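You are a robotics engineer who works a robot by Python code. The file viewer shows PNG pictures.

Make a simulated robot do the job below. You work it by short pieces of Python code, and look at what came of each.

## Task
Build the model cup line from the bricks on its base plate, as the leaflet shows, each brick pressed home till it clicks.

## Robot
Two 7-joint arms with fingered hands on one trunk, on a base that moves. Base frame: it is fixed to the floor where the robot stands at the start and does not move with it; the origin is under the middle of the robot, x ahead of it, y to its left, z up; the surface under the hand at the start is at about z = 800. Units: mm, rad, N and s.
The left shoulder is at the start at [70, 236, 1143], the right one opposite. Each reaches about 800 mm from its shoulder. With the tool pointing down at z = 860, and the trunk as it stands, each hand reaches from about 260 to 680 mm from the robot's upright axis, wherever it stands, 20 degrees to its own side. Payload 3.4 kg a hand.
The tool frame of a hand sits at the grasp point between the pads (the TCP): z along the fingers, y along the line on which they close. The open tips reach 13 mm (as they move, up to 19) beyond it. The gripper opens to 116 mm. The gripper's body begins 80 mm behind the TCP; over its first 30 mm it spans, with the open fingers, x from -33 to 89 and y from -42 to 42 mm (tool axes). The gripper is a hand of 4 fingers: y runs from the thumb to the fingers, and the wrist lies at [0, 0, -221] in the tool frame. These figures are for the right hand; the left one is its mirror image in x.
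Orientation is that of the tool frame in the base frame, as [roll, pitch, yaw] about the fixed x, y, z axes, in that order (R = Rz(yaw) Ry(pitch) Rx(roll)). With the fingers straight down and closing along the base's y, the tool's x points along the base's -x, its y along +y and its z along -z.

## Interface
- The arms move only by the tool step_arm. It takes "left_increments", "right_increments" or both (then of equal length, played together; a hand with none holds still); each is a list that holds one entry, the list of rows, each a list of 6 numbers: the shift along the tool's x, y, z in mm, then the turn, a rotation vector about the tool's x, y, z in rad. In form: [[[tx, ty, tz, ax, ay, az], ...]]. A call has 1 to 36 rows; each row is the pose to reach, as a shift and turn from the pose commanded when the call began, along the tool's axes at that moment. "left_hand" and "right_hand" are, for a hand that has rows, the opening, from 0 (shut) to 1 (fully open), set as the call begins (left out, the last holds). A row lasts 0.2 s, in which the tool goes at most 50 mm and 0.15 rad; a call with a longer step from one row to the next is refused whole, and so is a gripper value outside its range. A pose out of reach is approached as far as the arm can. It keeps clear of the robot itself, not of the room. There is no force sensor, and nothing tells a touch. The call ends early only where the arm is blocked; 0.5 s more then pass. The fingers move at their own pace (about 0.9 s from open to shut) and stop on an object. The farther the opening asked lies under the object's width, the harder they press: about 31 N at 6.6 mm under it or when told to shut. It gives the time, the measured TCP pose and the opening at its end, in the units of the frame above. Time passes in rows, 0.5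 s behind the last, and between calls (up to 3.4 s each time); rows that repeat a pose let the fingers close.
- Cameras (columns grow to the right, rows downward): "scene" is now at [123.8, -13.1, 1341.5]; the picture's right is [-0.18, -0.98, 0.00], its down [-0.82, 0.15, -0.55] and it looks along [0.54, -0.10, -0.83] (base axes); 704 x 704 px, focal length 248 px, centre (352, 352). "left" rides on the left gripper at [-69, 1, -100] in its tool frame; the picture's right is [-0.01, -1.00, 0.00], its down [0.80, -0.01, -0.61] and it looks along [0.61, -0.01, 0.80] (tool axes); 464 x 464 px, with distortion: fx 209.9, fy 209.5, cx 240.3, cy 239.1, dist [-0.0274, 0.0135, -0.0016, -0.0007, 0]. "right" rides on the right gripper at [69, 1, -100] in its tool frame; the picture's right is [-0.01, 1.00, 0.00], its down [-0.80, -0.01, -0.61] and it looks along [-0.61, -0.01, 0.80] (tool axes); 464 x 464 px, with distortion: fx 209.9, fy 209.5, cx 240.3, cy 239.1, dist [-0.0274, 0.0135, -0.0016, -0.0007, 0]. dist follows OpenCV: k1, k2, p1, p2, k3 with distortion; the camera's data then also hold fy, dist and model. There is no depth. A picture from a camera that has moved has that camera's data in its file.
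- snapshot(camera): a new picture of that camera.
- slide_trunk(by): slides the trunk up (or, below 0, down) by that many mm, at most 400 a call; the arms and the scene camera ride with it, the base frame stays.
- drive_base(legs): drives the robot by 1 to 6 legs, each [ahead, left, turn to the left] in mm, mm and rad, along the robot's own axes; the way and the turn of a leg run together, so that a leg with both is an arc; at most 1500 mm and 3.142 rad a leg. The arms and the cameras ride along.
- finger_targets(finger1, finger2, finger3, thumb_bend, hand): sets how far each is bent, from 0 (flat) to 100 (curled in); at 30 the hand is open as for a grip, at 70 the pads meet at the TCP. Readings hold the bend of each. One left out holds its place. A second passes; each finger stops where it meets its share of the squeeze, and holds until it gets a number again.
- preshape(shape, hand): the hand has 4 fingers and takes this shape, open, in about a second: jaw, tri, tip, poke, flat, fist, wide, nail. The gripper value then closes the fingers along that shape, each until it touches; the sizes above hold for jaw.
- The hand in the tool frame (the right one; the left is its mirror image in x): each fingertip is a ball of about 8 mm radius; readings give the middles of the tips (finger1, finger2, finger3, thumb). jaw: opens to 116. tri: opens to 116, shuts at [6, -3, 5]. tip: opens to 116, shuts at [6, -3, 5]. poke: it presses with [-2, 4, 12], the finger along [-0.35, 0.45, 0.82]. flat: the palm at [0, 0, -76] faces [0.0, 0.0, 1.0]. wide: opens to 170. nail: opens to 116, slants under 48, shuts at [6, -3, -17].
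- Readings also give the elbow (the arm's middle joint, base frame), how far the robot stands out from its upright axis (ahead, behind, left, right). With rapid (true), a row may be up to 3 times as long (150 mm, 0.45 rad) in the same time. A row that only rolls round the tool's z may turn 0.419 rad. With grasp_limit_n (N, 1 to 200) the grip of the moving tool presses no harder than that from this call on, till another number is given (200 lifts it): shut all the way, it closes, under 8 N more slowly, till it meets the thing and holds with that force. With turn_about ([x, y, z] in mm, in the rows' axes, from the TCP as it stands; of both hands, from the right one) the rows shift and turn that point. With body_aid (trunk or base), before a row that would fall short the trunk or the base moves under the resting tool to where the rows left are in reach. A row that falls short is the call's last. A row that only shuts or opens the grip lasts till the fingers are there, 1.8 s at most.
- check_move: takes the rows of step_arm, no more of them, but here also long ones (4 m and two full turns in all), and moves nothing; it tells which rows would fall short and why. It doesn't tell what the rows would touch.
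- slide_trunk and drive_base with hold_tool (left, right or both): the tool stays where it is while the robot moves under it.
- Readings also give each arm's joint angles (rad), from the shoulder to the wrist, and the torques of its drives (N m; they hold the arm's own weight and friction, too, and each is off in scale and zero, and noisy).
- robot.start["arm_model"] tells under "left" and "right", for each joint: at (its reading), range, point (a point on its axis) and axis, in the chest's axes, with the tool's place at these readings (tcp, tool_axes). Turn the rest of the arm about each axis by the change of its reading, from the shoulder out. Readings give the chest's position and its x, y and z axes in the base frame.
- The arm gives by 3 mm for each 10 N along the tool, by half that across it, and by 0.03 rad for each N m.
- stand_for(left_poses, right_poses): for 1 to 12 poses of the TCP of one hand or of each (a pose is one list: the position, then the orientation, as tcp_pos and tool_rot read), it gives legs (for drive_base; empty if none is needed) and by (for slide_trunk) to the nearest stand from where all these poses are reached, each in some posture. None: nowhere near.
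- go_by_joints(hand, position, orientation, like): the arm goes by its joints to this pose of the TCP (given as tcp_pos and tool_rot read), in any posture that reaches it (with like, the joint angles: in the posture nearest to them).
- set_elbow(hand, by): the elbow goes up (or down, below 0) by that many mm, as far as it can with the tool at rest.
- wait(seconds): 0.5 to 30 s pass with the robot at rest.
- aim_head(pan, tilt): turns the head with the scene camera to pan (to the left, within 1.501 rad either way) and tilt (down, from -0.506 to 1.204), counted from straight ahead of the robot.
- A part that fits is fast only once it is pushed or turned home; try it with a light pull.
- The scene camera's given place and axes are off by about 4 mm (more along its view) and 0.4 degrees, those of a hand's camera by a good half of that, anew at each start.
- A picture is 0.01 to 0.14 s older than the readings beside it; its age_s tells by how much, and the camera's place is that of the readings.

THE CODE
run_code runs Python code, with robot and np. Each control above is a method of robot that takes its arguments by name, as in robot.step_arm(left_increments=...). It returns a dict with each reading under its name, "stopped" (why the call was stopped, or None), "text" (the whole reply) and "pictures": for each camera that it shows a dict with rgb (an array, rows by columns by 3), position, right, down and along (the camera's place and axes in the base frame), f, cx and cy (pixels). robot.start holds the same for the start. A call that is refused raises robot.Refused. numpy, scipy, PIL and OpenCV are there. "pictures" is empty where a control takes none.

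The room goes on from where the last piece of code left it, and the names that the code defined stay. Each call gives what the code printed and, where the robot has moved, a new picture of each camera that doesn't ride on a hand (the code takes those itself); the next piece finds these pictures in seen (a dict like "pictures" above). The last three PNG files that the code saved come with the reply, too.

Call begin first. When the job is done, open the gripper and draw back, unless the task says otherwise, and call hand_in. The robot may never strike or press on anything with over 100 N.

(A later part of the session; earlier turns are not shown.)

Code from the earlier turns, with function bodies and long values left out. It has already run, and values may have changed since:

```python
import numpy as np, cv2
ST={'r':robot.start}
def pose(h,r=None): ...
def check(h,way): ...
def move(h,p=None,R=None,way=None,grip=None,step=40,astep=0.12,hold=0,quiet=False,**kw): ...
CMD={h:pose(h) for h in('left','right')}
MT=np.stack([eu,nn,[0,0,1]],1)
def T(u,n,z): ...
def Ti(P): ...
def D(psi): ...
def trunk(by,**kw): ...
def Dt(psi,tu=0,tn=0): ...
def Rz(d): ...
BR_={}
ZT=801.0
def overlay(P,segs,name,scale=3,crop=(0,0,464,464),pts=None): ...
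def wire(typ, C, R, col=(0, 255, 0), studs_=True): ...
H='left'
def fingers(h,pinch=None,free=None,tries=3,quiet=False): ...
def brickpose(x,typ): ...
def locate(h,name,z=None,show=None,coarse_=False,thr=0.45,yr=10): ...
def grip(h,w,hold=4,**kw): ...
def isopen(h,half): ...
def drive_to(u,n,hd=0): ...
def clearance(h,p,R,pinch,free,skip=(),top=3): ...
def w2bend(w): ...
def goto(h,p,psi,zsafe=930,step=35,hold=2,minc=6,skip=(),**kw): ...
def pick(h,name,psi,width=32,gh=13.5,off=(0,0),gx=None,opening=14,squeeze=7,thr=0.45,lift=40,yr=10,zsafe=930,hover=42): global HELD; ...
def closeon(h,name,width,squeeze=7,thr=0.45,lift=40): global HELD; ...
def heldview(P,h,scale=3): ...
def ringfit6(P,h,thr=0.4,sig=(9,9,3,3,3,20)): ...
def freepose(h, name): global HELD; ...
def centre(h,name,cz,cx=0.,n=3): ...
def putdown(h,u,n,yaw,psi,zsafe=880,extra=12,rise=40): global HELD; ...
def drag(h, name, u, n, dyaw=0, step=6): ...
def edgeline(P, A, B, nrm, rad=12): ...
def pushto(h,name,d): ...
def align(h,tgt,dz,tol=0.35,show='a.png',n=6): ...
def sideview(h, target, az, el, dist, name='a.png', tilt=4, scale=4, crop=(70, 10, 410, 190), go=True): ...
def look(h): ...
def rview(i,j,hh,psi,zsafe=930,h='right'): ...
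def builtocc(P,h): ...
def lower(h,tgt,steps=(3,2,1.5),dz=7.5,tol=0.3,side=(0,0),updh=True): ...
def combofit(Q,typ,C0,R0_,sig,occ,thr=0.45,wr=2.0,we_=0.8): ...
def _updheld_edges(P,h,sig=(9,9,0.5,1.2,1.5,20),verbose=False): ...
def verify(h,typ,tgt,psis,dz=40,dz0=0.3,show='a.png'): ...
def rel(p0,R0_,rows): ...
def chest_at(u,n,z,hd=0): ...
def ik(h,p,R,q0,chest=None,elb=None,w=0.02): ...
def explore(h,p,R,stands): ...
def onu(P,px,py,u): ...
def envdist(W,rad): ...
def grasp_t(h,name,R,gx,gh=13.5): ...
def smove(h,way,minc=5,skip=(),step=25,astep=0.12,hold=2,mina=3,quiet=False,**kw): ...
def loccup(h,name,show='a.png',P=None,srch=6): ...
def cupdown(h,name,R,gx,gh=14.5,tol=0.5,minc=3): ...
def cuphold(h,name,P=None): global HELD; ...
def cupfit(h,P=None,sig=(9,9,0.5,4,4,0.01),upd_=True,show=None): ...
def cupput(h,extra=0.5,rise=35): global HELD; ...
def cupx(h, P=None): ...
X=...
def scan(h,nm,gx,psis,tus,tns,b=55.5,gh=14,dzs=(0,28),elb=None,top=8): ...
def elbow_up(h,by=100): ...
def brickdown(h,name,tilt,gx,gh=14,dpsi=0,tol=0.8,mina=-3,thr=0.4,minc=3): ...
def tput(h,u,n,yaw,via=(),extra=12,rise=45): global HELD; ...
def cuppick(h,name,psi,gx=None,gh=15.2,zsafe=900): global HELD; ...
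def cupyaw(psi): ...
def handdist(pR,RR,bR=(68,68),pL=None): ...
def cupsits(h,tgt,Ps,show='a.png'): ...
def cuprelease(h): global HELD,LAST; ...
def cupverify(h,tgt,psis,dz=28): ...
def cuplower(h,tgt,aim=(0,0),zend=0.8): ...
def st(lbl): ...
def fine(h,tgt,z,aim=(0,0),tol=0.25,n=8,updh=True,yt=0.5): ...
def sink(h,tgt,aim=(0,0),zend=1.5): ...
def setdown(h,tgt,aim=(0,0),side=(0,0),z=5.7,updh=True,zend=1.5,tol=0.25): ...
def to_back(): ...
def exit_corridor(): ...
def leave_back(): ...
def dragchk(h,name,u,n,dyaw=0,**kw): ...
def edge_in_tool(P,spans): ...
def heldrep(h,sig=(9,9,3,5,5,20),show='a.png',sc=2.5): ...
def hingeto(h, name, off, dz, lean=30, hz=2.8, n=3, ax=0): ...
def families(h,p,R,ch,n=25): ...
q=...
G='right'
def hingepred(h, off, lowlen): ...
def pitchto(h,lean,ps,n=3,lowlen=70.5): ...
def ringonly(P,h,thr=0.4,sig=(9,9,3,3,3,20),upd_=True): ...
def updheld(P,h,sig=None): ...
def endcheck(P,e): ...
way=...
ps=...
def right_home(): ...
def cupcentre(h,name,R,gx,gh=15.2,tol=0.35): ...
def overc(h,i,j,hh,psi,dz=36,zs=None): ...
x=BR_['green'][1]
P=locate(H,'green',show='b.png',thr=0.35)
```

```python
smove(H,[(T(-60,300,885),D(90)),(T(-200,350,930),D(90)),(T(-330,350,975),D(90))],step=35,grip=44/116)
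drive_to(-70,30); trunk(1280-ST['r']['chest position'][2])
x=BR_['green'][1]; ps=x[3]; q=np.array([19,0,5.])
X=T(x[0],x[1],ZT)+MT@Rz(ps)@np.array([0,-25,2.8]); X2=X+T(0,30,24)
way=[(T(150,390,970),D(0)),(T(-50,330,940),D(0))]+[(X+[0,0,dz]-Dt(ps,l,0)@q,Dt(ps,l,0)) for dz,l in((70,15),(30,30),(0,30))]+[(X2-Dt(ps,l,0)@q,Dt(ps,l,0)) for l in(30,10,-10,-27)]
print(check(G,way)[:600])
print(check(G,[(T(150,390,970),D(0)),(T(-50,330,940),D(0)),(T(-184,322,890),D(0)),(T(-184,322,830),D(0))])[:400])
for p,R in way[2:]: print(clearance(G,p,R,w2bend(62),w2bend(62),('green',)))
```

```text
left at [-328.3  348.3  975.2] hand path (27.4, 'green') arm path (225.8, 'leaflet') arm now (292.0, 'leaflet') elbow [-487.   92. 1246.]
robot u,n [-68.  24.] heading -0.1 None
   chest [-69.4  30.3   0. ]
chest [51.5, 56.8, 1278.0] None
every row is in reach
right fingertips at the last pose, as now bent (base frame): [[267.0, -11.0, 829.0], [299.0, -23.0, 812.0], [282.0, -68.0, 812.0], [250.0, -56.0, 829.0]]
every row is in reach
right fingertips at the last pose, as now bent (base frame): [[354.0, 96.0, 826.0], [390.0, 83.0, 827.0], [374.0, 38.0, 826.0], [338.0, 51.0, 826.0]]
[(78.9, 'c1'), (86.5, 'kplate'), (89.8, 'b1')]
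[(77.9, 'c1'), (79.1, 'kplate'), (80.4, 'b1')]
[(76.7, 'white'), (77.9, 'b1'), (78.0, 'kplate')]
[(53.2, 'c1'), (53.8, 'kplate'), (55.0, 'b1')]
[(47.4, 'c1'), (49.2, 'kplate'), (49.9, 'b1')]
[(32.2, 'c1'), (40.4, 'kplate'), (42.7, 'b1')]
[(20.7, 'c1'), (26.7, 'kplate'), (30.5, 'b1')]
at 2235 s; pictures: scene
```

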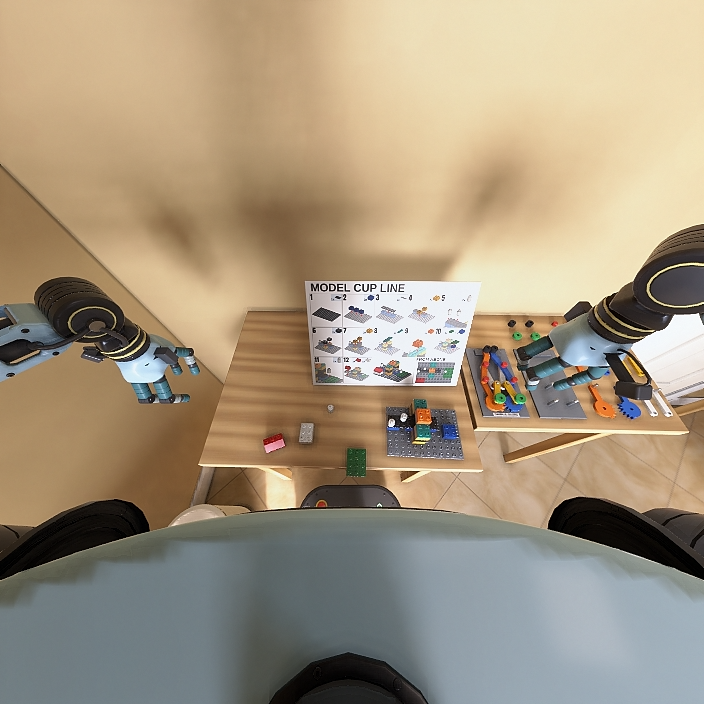

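```python
smove(G,[(T(150,390,970),D(0)),(T(-50,330,940),D(0)),(T(-184,335,880),D(0))],step=35,grip=62/116,hold=3)
P=locate(G,'white',show='b.png',coarse_=True,thr=0.35)
smove(G,[(T(-60,270,890),D(ps)),(X+[0,0,60]-Dt(ps,20,0)@q,Dt(ps,20,0)),(X+[0,0,30]-Dt(ps,30,0)@q,Dt(ps,30,0))],step=25,hold=3)
P=locate(G,'green',show='a.png',coarse_=True,thr=0.35,yr=6)
F,P=hingeto(G,'green',(0,-25),18)
C,Rb=brickpose(BR_['green'][1],'34'); overlay(P,wire('34',C,Rb),'a.png',2.5,(0,0,464,350))
```

```text
right at [-187.2  332.9  881. ] hand path (46.6, 'orange') arm path (209.7, 'leaflet') arm now (214.8, 'leaflet') elbow [ 109.  349. 1183.]
white [-184.913  322.354  824.7    -92.067] rings 6 rms 0.19
right at [-54.3 238.4 849.3] hand path (17.8, 'green') arm path (215.5, 'leaflet') arm now (216.1, 'leaflet') elbow [ 140.  335. 1145.]
green [-54.168 252.478 811.9    -2.558] rings 12 rms 0.2
green [-54.166 252.477 811.9    -2.549] rings 12 rms 0.2
   in tool [11.986 -0.413 48.706] yaw -89.5 (12, 0.27151633530272096) cmd z 847.6 read 849.3
    hinge off (u,n,z) [ -0.3   2.9 -13.6] yaw -0.9
green [-54.368 252.377 811.9    -2.572] rings 12 rms 0.24
   in tool [ 7.196  0.228 35.745] yaw -89.9 (12, 0.24843308129553998) cmd z 834.7 read 836.0
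    hinge off (u,n,z) [-0.6  0.6  0.1] yaw -0.5
at 2244 s; pictures: scene, b.png, a.png
```

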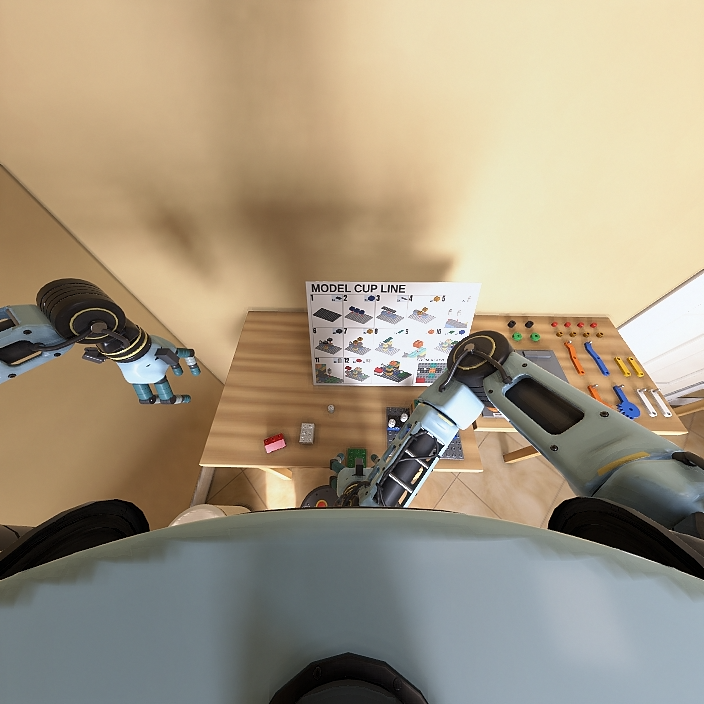

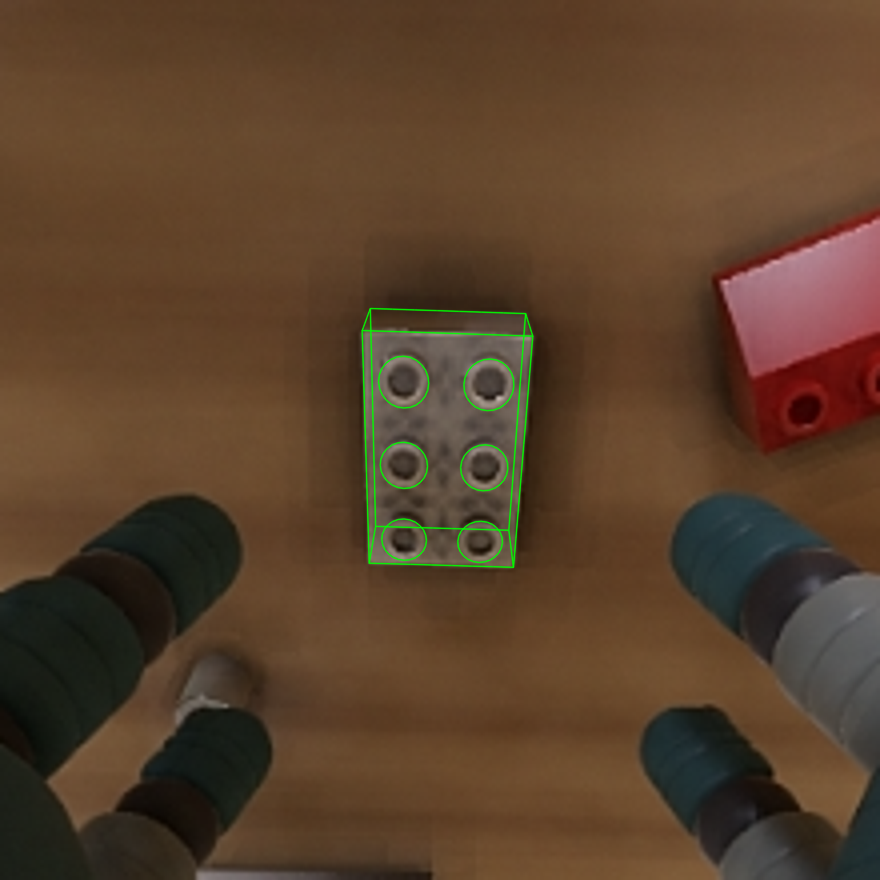

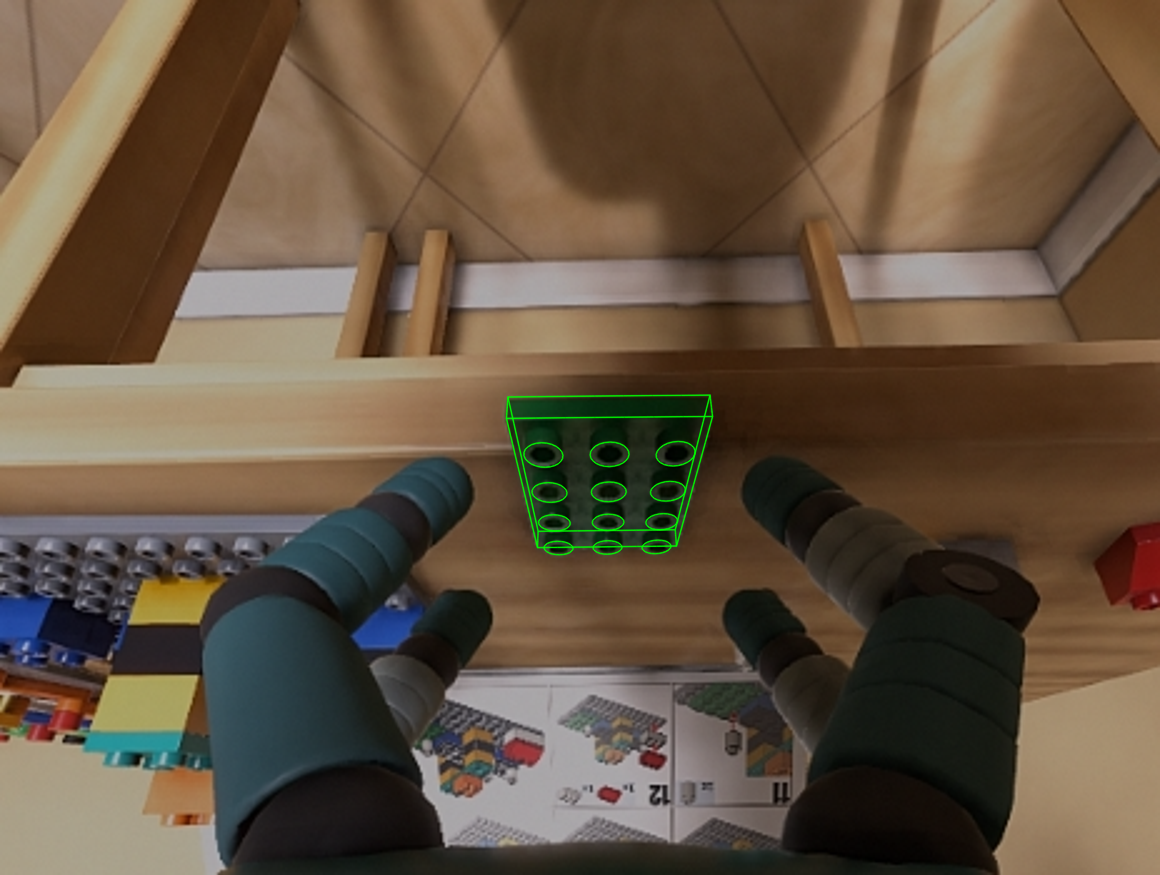

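```python
grip(G,57,hold=2)
F,P=hingeto(G,'green',(0,-25),7,n=2)
F,P=hingeto(G,'green',(0,-25),0,n=5)
F,P=freepose(G,'green')
print('hinge in plate',(F['R'].T@(q-F['c'])).round(2), ST['r']['right_fingertips'])
C,Rb=brickpose(BR_['green'][1],'34'); overlay(P,wire('34',C,Rb),'a.png',4,(120,120,360,300))
```

```text
grip 57 -> 56.4 [[18.9, 35.9, 5.4], [-19.7, 36.2, 3.8], [-19.6, -36.4, 4.4], [19.3, -36.0, 5.7]] z 836.1
green [-54.429 252.412 811.9    -2.464] rings 12 rms 0.28
   in tool [ 7.245  0.242 35.748] yaw -90.0 (12, 0.28753385330335174) cmd z 834.7 read 836.1
    hinge off (u,n,z) [ -0.6   0.6 -10.9] yaw -0.3
green [-54.479 252.186 811.9    -2.526] rings 12 rms 0.22
   in tool [ 3.154 -0.376 26.397] yaw -90.1 (12, 0.21193254303807754) cmd z 824.3 read 826.1
    hinge off (u,n,z) [ 0.2 -0.6 -0.8] yaw -0.2
green [-54.501 251.977 811.9    -2.521] rings 12 rms 0.15
   in tool [ 2.233 -0.063 25.318] yaw -90.3 (12, 0.2448351319591175) cmd z 823.6 read 824.3
    hinge off (u,n,z) [-0.  -0.3 -6.4] yaw 0.0
green [-55.975 254.344 811.9    -2.503] rings 12 rms 0.3
   in tool [-0.801 -0.299 19.953] yaw -90.3 (12, 0.24262102507808167) cmd z 817.6 read 818.8
    hinge off (u,n,z) [ 0.3 -0.4 -0.2] yaw 0.0
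green [-55.971 254.343 811.9    -2.497] rings 12 rms 0.3
   in tool [-0.841 -0.3   20.002] yaw -90.3 (12, 0.2591863986274062) cmd z 817.6 read 818.8
hinge in plate [ -0.28 -24.69   3.02] [[18.9, 35.9, 5.4], [-19.7, 36.2, 3.8], [-19.6, -36.4, 4.4], [19.3, -36.0, 5.7]]
at 2249 s; pictures: scene, a.png
```

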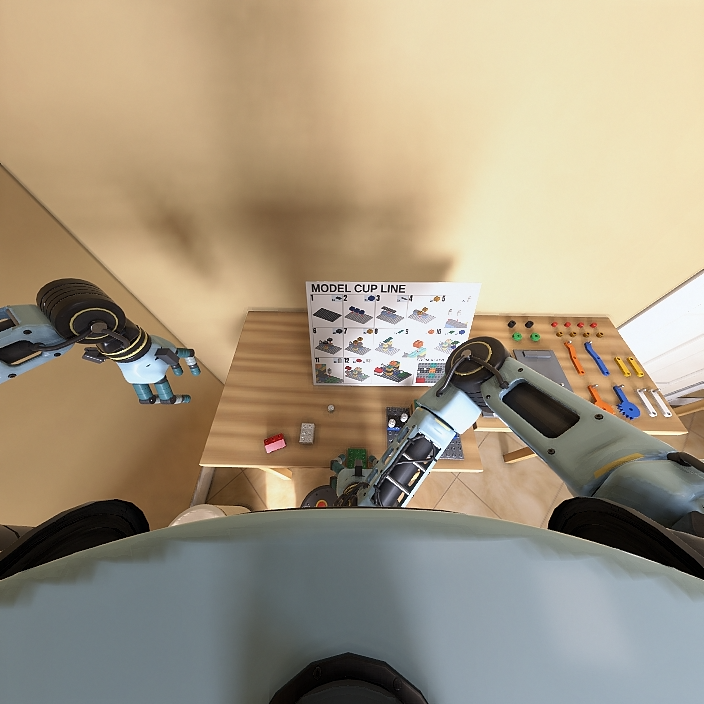

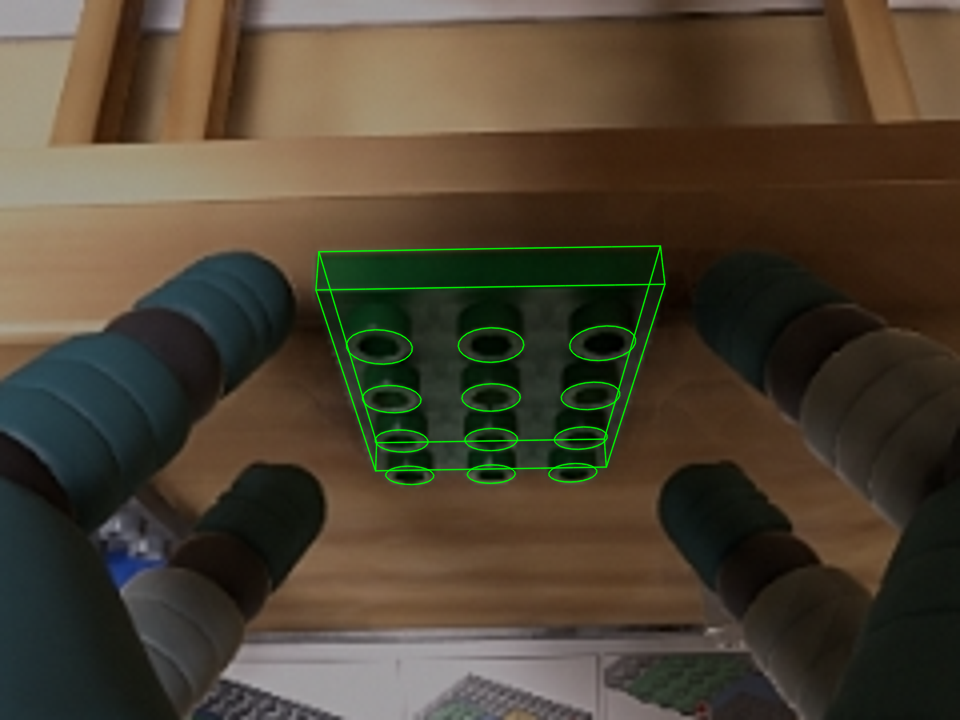

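```python
grip(G,51,hold=3); F,P=freepose(G,'green'); print('hinge in plate',(F['R'].T@(q-F['c'])).round(2))
grip(G,42,hold=5)
HELD=F; HELD['width']=48
P=heldrep(G); print('hinge in plate',(HELD['R'].T@(q-HELD['c'])).round(2), ST['r']['right_bend'])
```

```text
grip 51 -> 51.3 [[19.2, 34.1, 4.5], [-19.1, 33.1, 4.1], [-19.2, -33.3, 5.0], [18.8, -33.3, 3.8]] z 818.8
green [-55.494 254.309 811.9    -2.658] rings 12 rms 0.29
   in tool [-0.876 -0.591 20.064] yaw -90.3 (12, 0.25595778907531674) cmd z 817.6 read 818.8
hinge in plate [ -0.58 -24.75   3.09]
grip 42 -> 41.1 [[18.7, 30.1, 4.6], [-19.7, 21.1, 3.1], [-19.6, -21.2, 2.6], [18.9, -29.6, 3.5]] z 818.8
  held [-0.92 -0.11 20.06] change [-0.5  0.   0.  -0.1  0.4 -0.1] 10 0.3 tilt in room [0.4 0.2] [[18.7, 30.1, 4.6], [-19.7, 21.1, 3.1], [-19.6, -21.2, 2.6], [18.9, -29.6, 3.5]]
hinge in plate [ -0.06 -24.79   3.  ] [55.0, 62.0, 62.0, 54.0]
at 2252 s; pictures: scene, a.png
```

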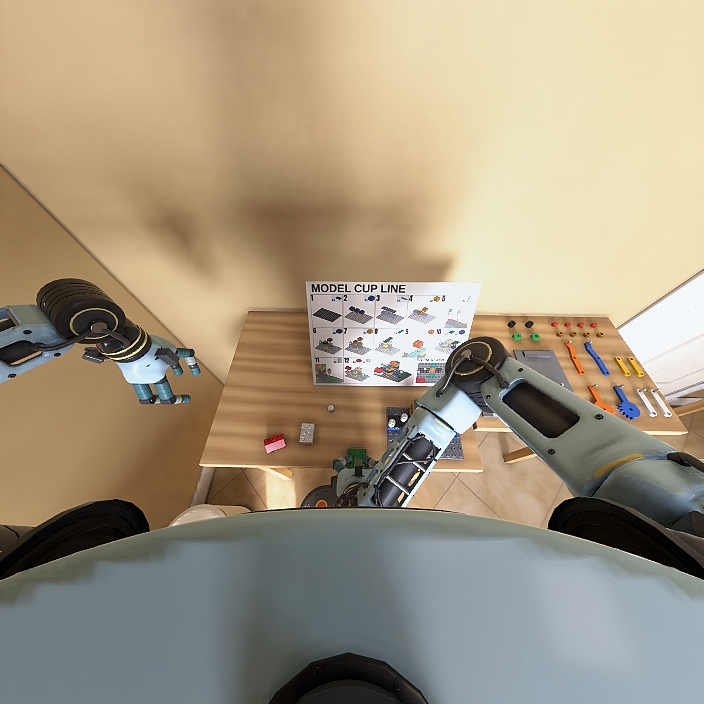

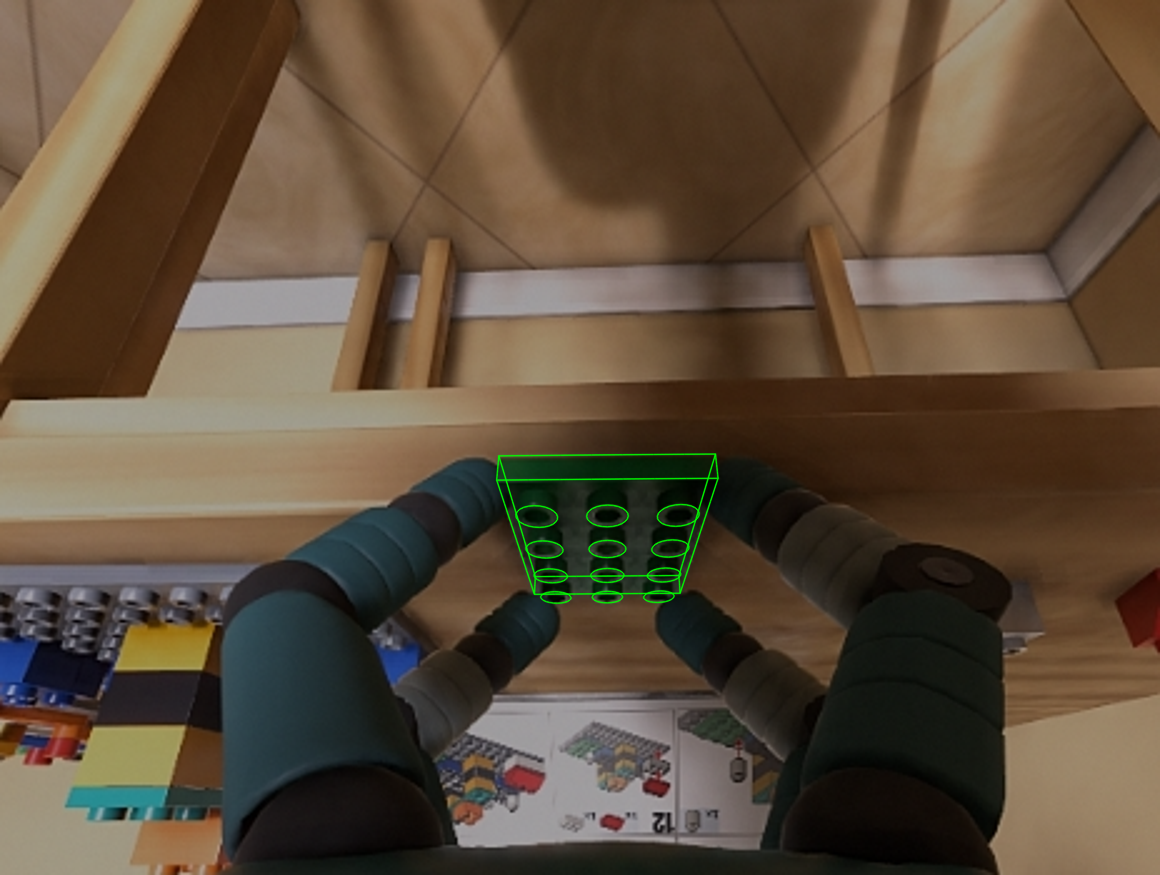

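```python
fingers(G,free=47)
nv=MT@Rz(ps)@np.array([0,1,0.])
move(G,CMD[G][0]+[0,0,6],step=2,hold=1,quiet=True); print(hingepred(G,None,57)); P=heldrep(G)
move(G,CMD[G][0]+[0,0,7]+nv*12,step=3,hold=1,quiet=True); print(hingepred(G,None,57)); P=heldrep(G)
print('hinge in plate',(HELD['R'].T@(q-HELD['c'])).round(2))
move(G,CMD[G][0]+nv*16,step=3,hold=1,quiet=True); print(hingepred(G,None,57)); P=heldrep(G)
print('hinge in plate',(HELD['R'].T@(q-HELD['c'])).round(2))
```

```text
bend [55. 48. 48. 54.] tips [[19.1, 30.1, 4.5], [-19.1, 40.7, 3.9], [-19.5, -41.4, 6.1], [18.9, -31.5, 3.9]]
7.15730290940019
  held [ 0.57 -0.22 23.04] change [ 0.1  0.8 -0.4  1.   0.1  0. ] 12 0.46 tilt in room [0.4 5.9] [[19.1, 30.1, 4.5], [-19.1, 40.7, 3.9], [-19.6, -41.1, 4.5], [18.9, -31.5, 3.9]]
13.976947987456127
  held [ 3.22  0.02 24.45] change [-0.3 -0.6  0.7  1.3  0.6  0.9] 6 0.48 tilt in room [ 1.  12.5] [[19.1, 30.1, 4.5], [-19.1, 40.7, 3.9], [-19.6, -41.1, 4.5], [18.9, -31.5, 3.9]]
hinge in plate [ -0.22 -24.78   3.63]
13.139103648190899
  held [ 3.28 -0.27 24.28] change [ 0.3 -0.1  0.3  0.7 -0.3 -0.8] 12 0.36 tilt in room [ 0.6 12.3] [[19.1, 30.1, 4.5], [-19.1, 40.7, 3.9], [-19.6, -41.1, 4.5], [18.9, -31.5, 3.9]]
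hinge in plate [ -0.16 -24.61   3.65]
at 2257 s; pictures: scene, a.png
```

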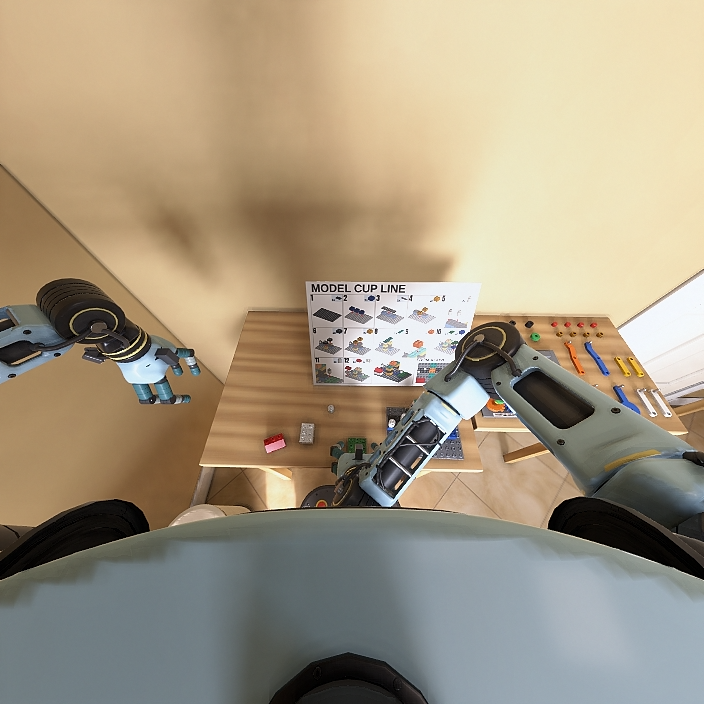

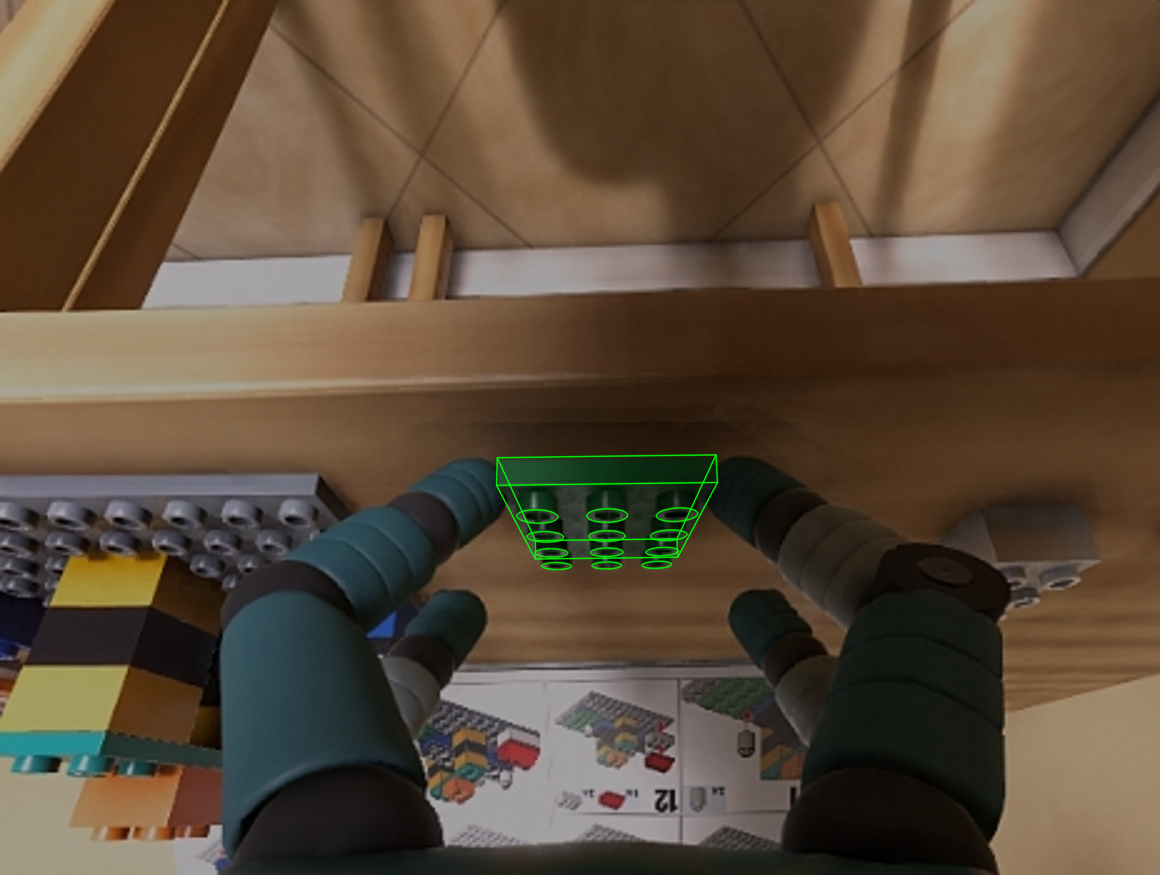

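```python
pitchto(G,5,ps,n=2)
move(G,CMD[G][0]+[0,0,11.5],step=3,hold=2,quiet=True); print(hingepred(G,None,57)); P=heldrep(G)
print('hinge in plate',(HELD['R'].T@(q-HELD['c'])).round(2))
pitchto(G,-15,ps,n=2)
```

```text
held [-0.67 -0.29 20.71] change [ 0.   0.3 -0.2 -0.9  0.1 -0.1] 12 0.26 tilt in room [ 1.  13.2] [[19.1, 30.1, 4.5], [-19.1, 40.7, 3.9], [-19.6, -41.1, 4.5], [18.9, -31.5, 3.9]]
    lean 17.5 pairs in plate [[-0.1, -24.9, 3.4], [-0.2, 7.7, 22.9]]
  held [-4.26 -0.25 16.37] change [-0.   0.7 -0.1 -0.  -0.2  0.1] 12 0.26 tilt in room [ 0.8 12.9] [[19.1, 30.1, 4.5], [-19.1, 40.7, 3.9], [-19.6, -41.1, 4.5], [18.9, -31.5, 3.9]]
    lean 5.0 pairs in plate [[-0.1, -25.7, 3.5], [-0.1, 10.4, 15.4]]
27.442927682880764
  held [-0.88 -0.26 21.06] change [-0.2 -0.3  0.7  1.7  0.7  0.4] 12 0.24 tilt in room [ 1.6 24.8] [[19.1, 30.1, 4.5], [-19.1, 40.7, 3.9], [-19.6, -41.1, 4.5], [18.9, -31.5, 3.9]]
hinge in plate [ -0.14 -25.3    3.63]
  held [-3.37 -0.27 17.36] change [ 0.  -0.   0.  -0.8 -0.2 -0. ] 12 0.21 tilt in room [ 1.1 25.3] [[19.1, 30.1, 4.5], [-19.1, 40.7, 3.9], [-19.6, -41.1, 4.5], [18.9, -31.5, 3.9]]
    lean -5.0 pairs in plate [[-0.1, -25.3, 3.3], [-0.2, 10.0, 17.2]]
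  held [-5.56 -0.24 13.06] change [-0.   0.3  0.3  0.4  0.   0.1] 12 0.18 tilt in room [ 1.5 25.3] [[19.1, 30.1, 4.5], [-19.1, 40.7, 3.9], [-19.6, -41.1, 4.5], [18.9, -31.5, 3.9]]
    lean -15.0 pairs in plate [[-0.1, -25.7, 3.2], [-0.2, 11.6, 10.5]]
at 2264 s; pictures: scene, a.png
```

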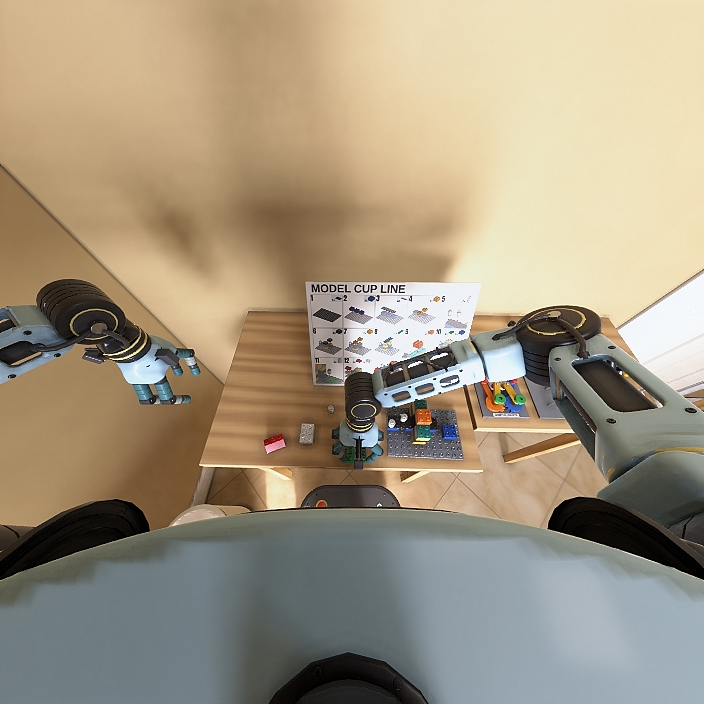

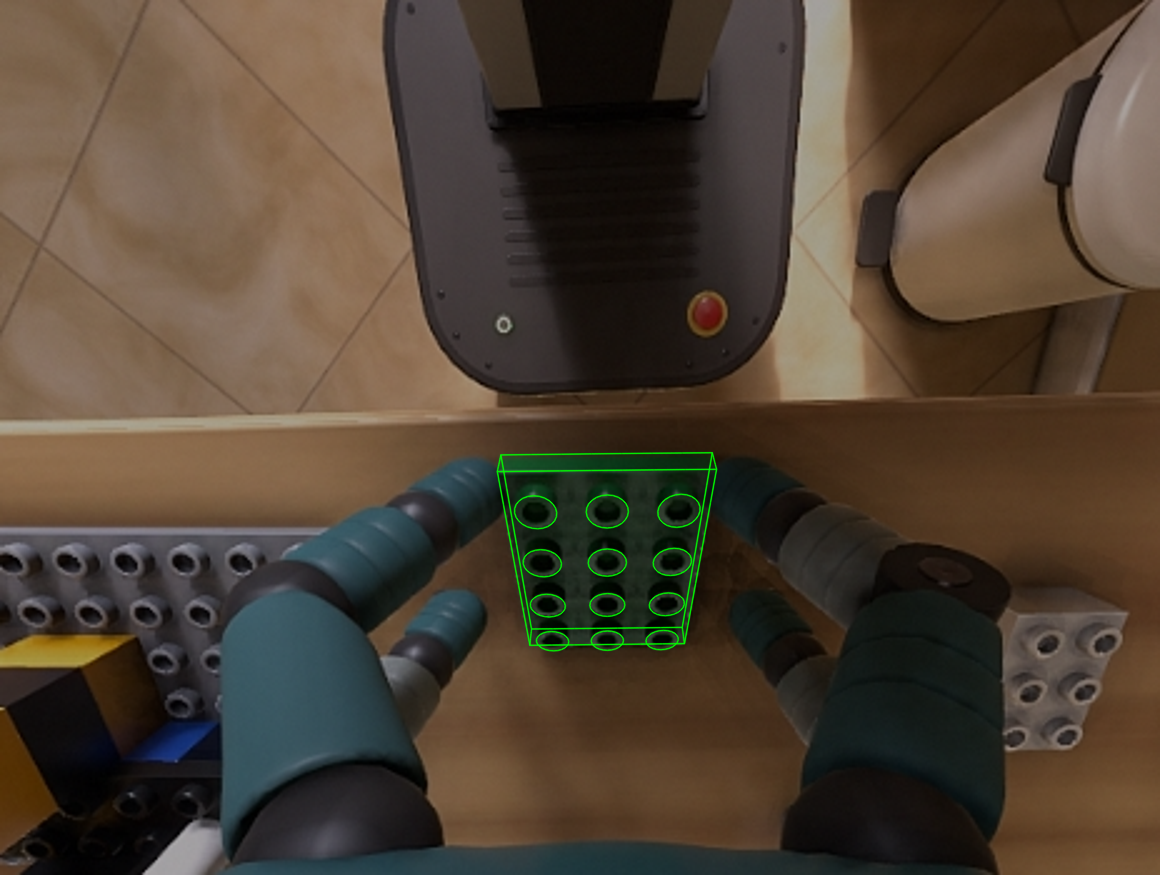

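```python
Rn=Dt(ps,-26.5,0); print(clearance(G,CMD[G][0]+CMD[G][1]@q-Rn@q,Rn,55,47,('green',)))
pitchto(G,-26.2,ps,n=2)
p_,R_=pose(G); print('far tip height',(p_+R_@np.array([-19,0,5.]))[2]-ZT)
```

```text
[(20.2, 'c1'), (26.9, 'kplate'), (30.8, 'b1')]
  held [-6.6  -0.22 10.81] change [-0.   0.4 -0.2 -0.1  0.1  0.1] 12 0.18 tilt in room [ 1.4 25.2] [[19.1, 30.1, 4.5], [-19.1, 40.7, 3.9], [-19.6, -41.1, 4.5], [18.9, -31.5, 3.9]]
    lean -20.6 pairs in plate [[-0.2, -26.0, 3.3], [-0.2, 11.8, 7.0]]
  held [-7.42 -0.26  7.88] change [ 0.   0.4  0.4  1.1 -0.2 -0. ] 12 0.16 tilt in room [ 1.2 24.4] [[19.1, 30.1, 4.5], [-19.1, 40.7, 3.9], [-19.6, -41.1, 4.5], [18.9, -31.5, 3.9]]
    lean -26.2 pairs in plate [[-0.2, -26.4, 3.4], [-0.2, 11.6, 2.7]]
far tip height 11.085268113997017
at 2267 s; pictures: scene, a.png
```

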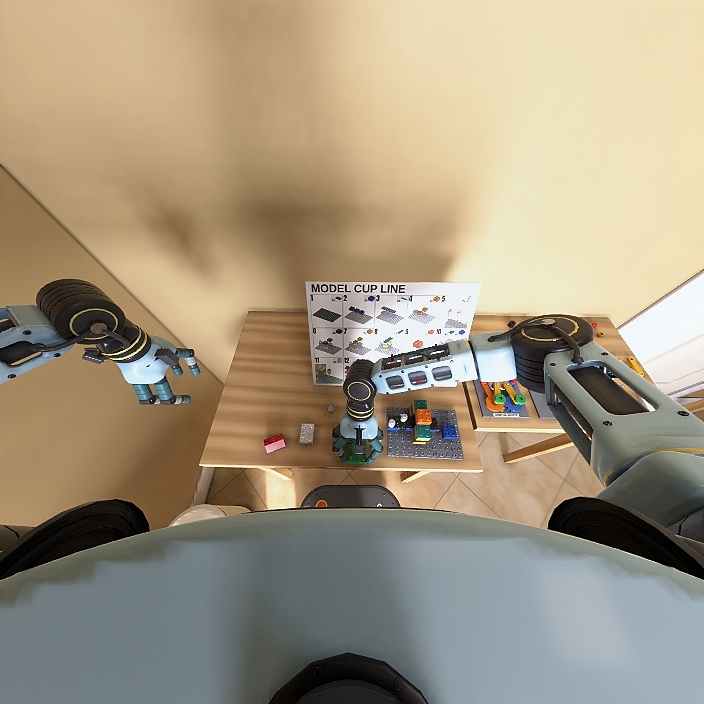

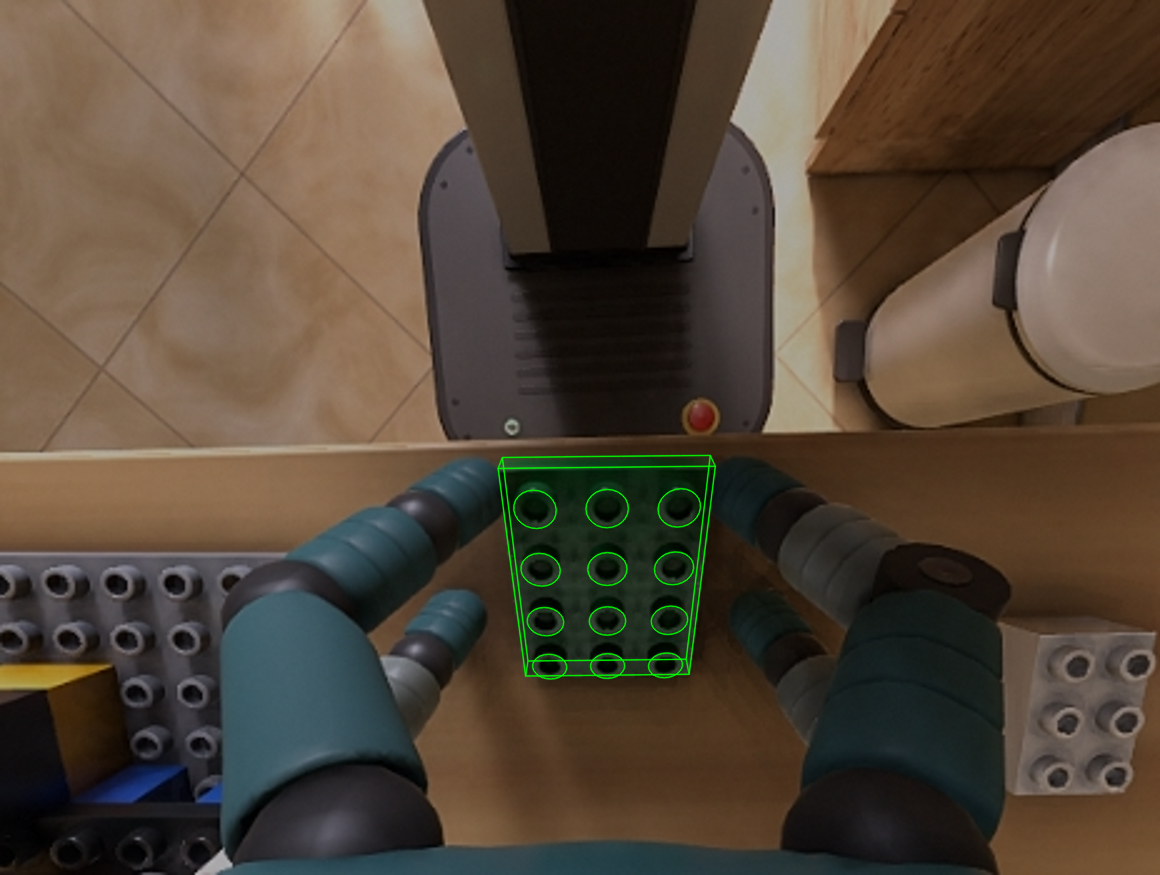

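```python
grip(G,38.4,hold=6); P=heldrep(G)
print([(HELD['R'].T@(np.array([s,0,5.])-HELD['c'])).round(1).tolist() for s in(19,-19)])
move(G,CMD[G][0]+[0,0,6],step=2,hold=2,quiet=True); P=heldrep(G)
print([(HELD['R'].T@(np.array([s,0,5.])-HELD['c'])).round(1).tolist() for s in(19,-19)])
```

```text
grip 38.4 -> 43.4 [[18.7, 28.7, 3.9], [-18.4, 29.4, 3.9], [-18.9, -27.2, 4.1], [19.0, -27.5, 4.0]] z 825.2
  held [-7.31  0.12  7.17] change [-0.4 -0.1  0.7 -0.3 -0.3  0. ] 12 0.15 tilt in room [ 0.8 24.7] [[18.7, 28.7, 3.9], [-18.4, 29.4, 3.9], [-18.9, -27.2, 4.1], [19.0, -27.5, 4.0]]
[[0.2, -26.3, 2.5], [0.1, 11.7, 2.0]]
  held [-7.44  0.14  7.3 ] change [-0.   0.1 -0.1  0.1  0.2  0. ] 12 0.18 tilt in room [ 1.  24.6] [[18.7, 28.7, 3.9], [-18.4, 29.4, 3.9], [-18.9, -27.2, 4.1], [19.0, -27.5, 4.0]]
[[0.2, -26.4, 2.7], [0.2, 11.6, 2.1]]
at 2270 s; pictures: scene, a.png
```

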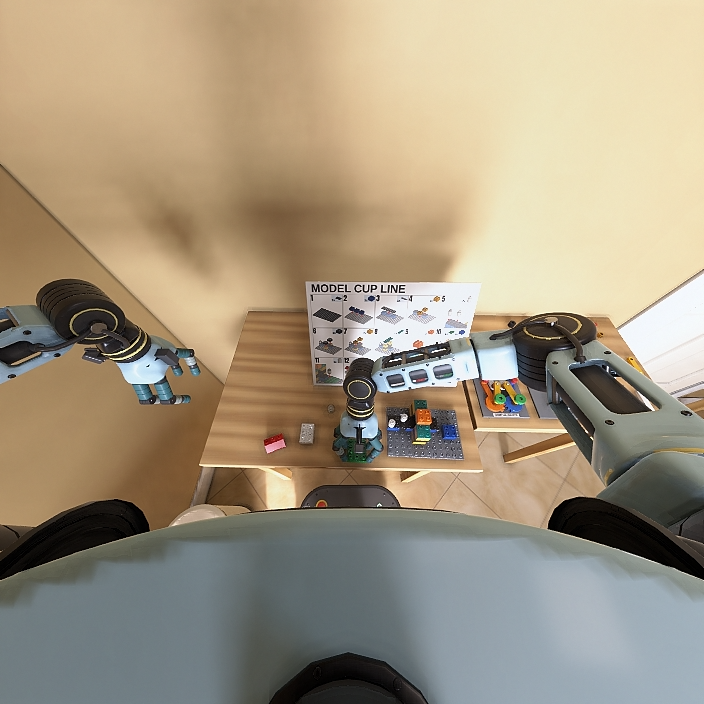

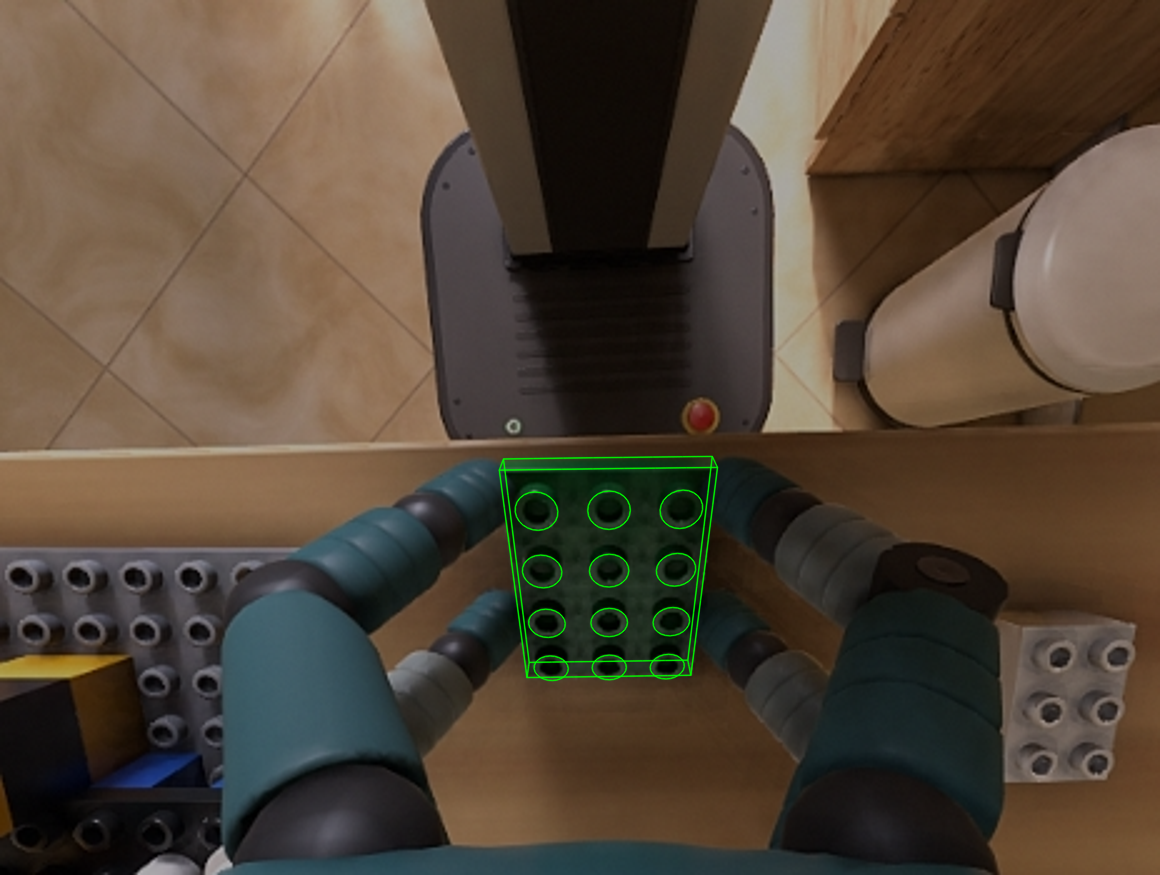

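```python
move(G,CMD[G][0]+[0,0,20],step=5,hold=0,quiet=True)
w=BR_['white'][1]; Rg=MT@Rz(w[3]+90)@HELD['R'].T; pg=T(w[0],w[1],ZT+23.7)-Rg@HELD['c']
print(Ti(pg),Ti(Rg[:,2]),clearance(G,pg,Rg,48,48,('green',)))
smove(G,[(T(-75,290,870),Rg)],step=10,astep=0.07,hold=0,skip=('green',))
smove(G,[(pg+[0,0,35]+T(0,25,0),Rg)],step=15,hold=3,skip=('green',))
P=heldrep(G,show='b.png'); P=locate(G,'white',thr=0.4)
Rg=MT@Rz(w[3]+90)@HELD['R'].T; pg=T(w[0],w[1],ZT+23.7)-Rg@HELD['c']
C,Rb=brickpose(w,'32'); overlay(P,wire('32',C,Rb),'a.png',2.5,(0,0,464,350))
```

```text
[-184.933  315.029  832.117] [-0.014 -0.016 -1.   ] [(5.8, 'red'), (15.9, 'white'), (41.6, 'c3')]
right at [-75.3 287.6 870.6] hand path (37.3, 'c1') arm path (198.1, 'leaflet') arm now (225.9, 'leaflet') elbow [ 199.  361. 1214.]
right at [-186.3  338.1  869.2] hand path (30.2, 'white') arm path (198.4, 'leaflet') arm now (201.0, 'leaflet') elbow [ 106.  353. 1200.]
  held [-7.46  0.09  7.37] change [ 0.1  0.  -0.1  0.   0.1 -0. ] 12 0.16 tilt in room [0.2 0.2] [[18.7, 28.7, 3.9], [-18.4, 29.4, 3.9], [-18.9, -27.2, 4.1], [19.0, -27.5, 4.0]]
white [-183.559  322.596  824.7    -92.07 ] rings 4 rms 0.22
at 2275 s; pictures: scene, b.png, a.png
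```

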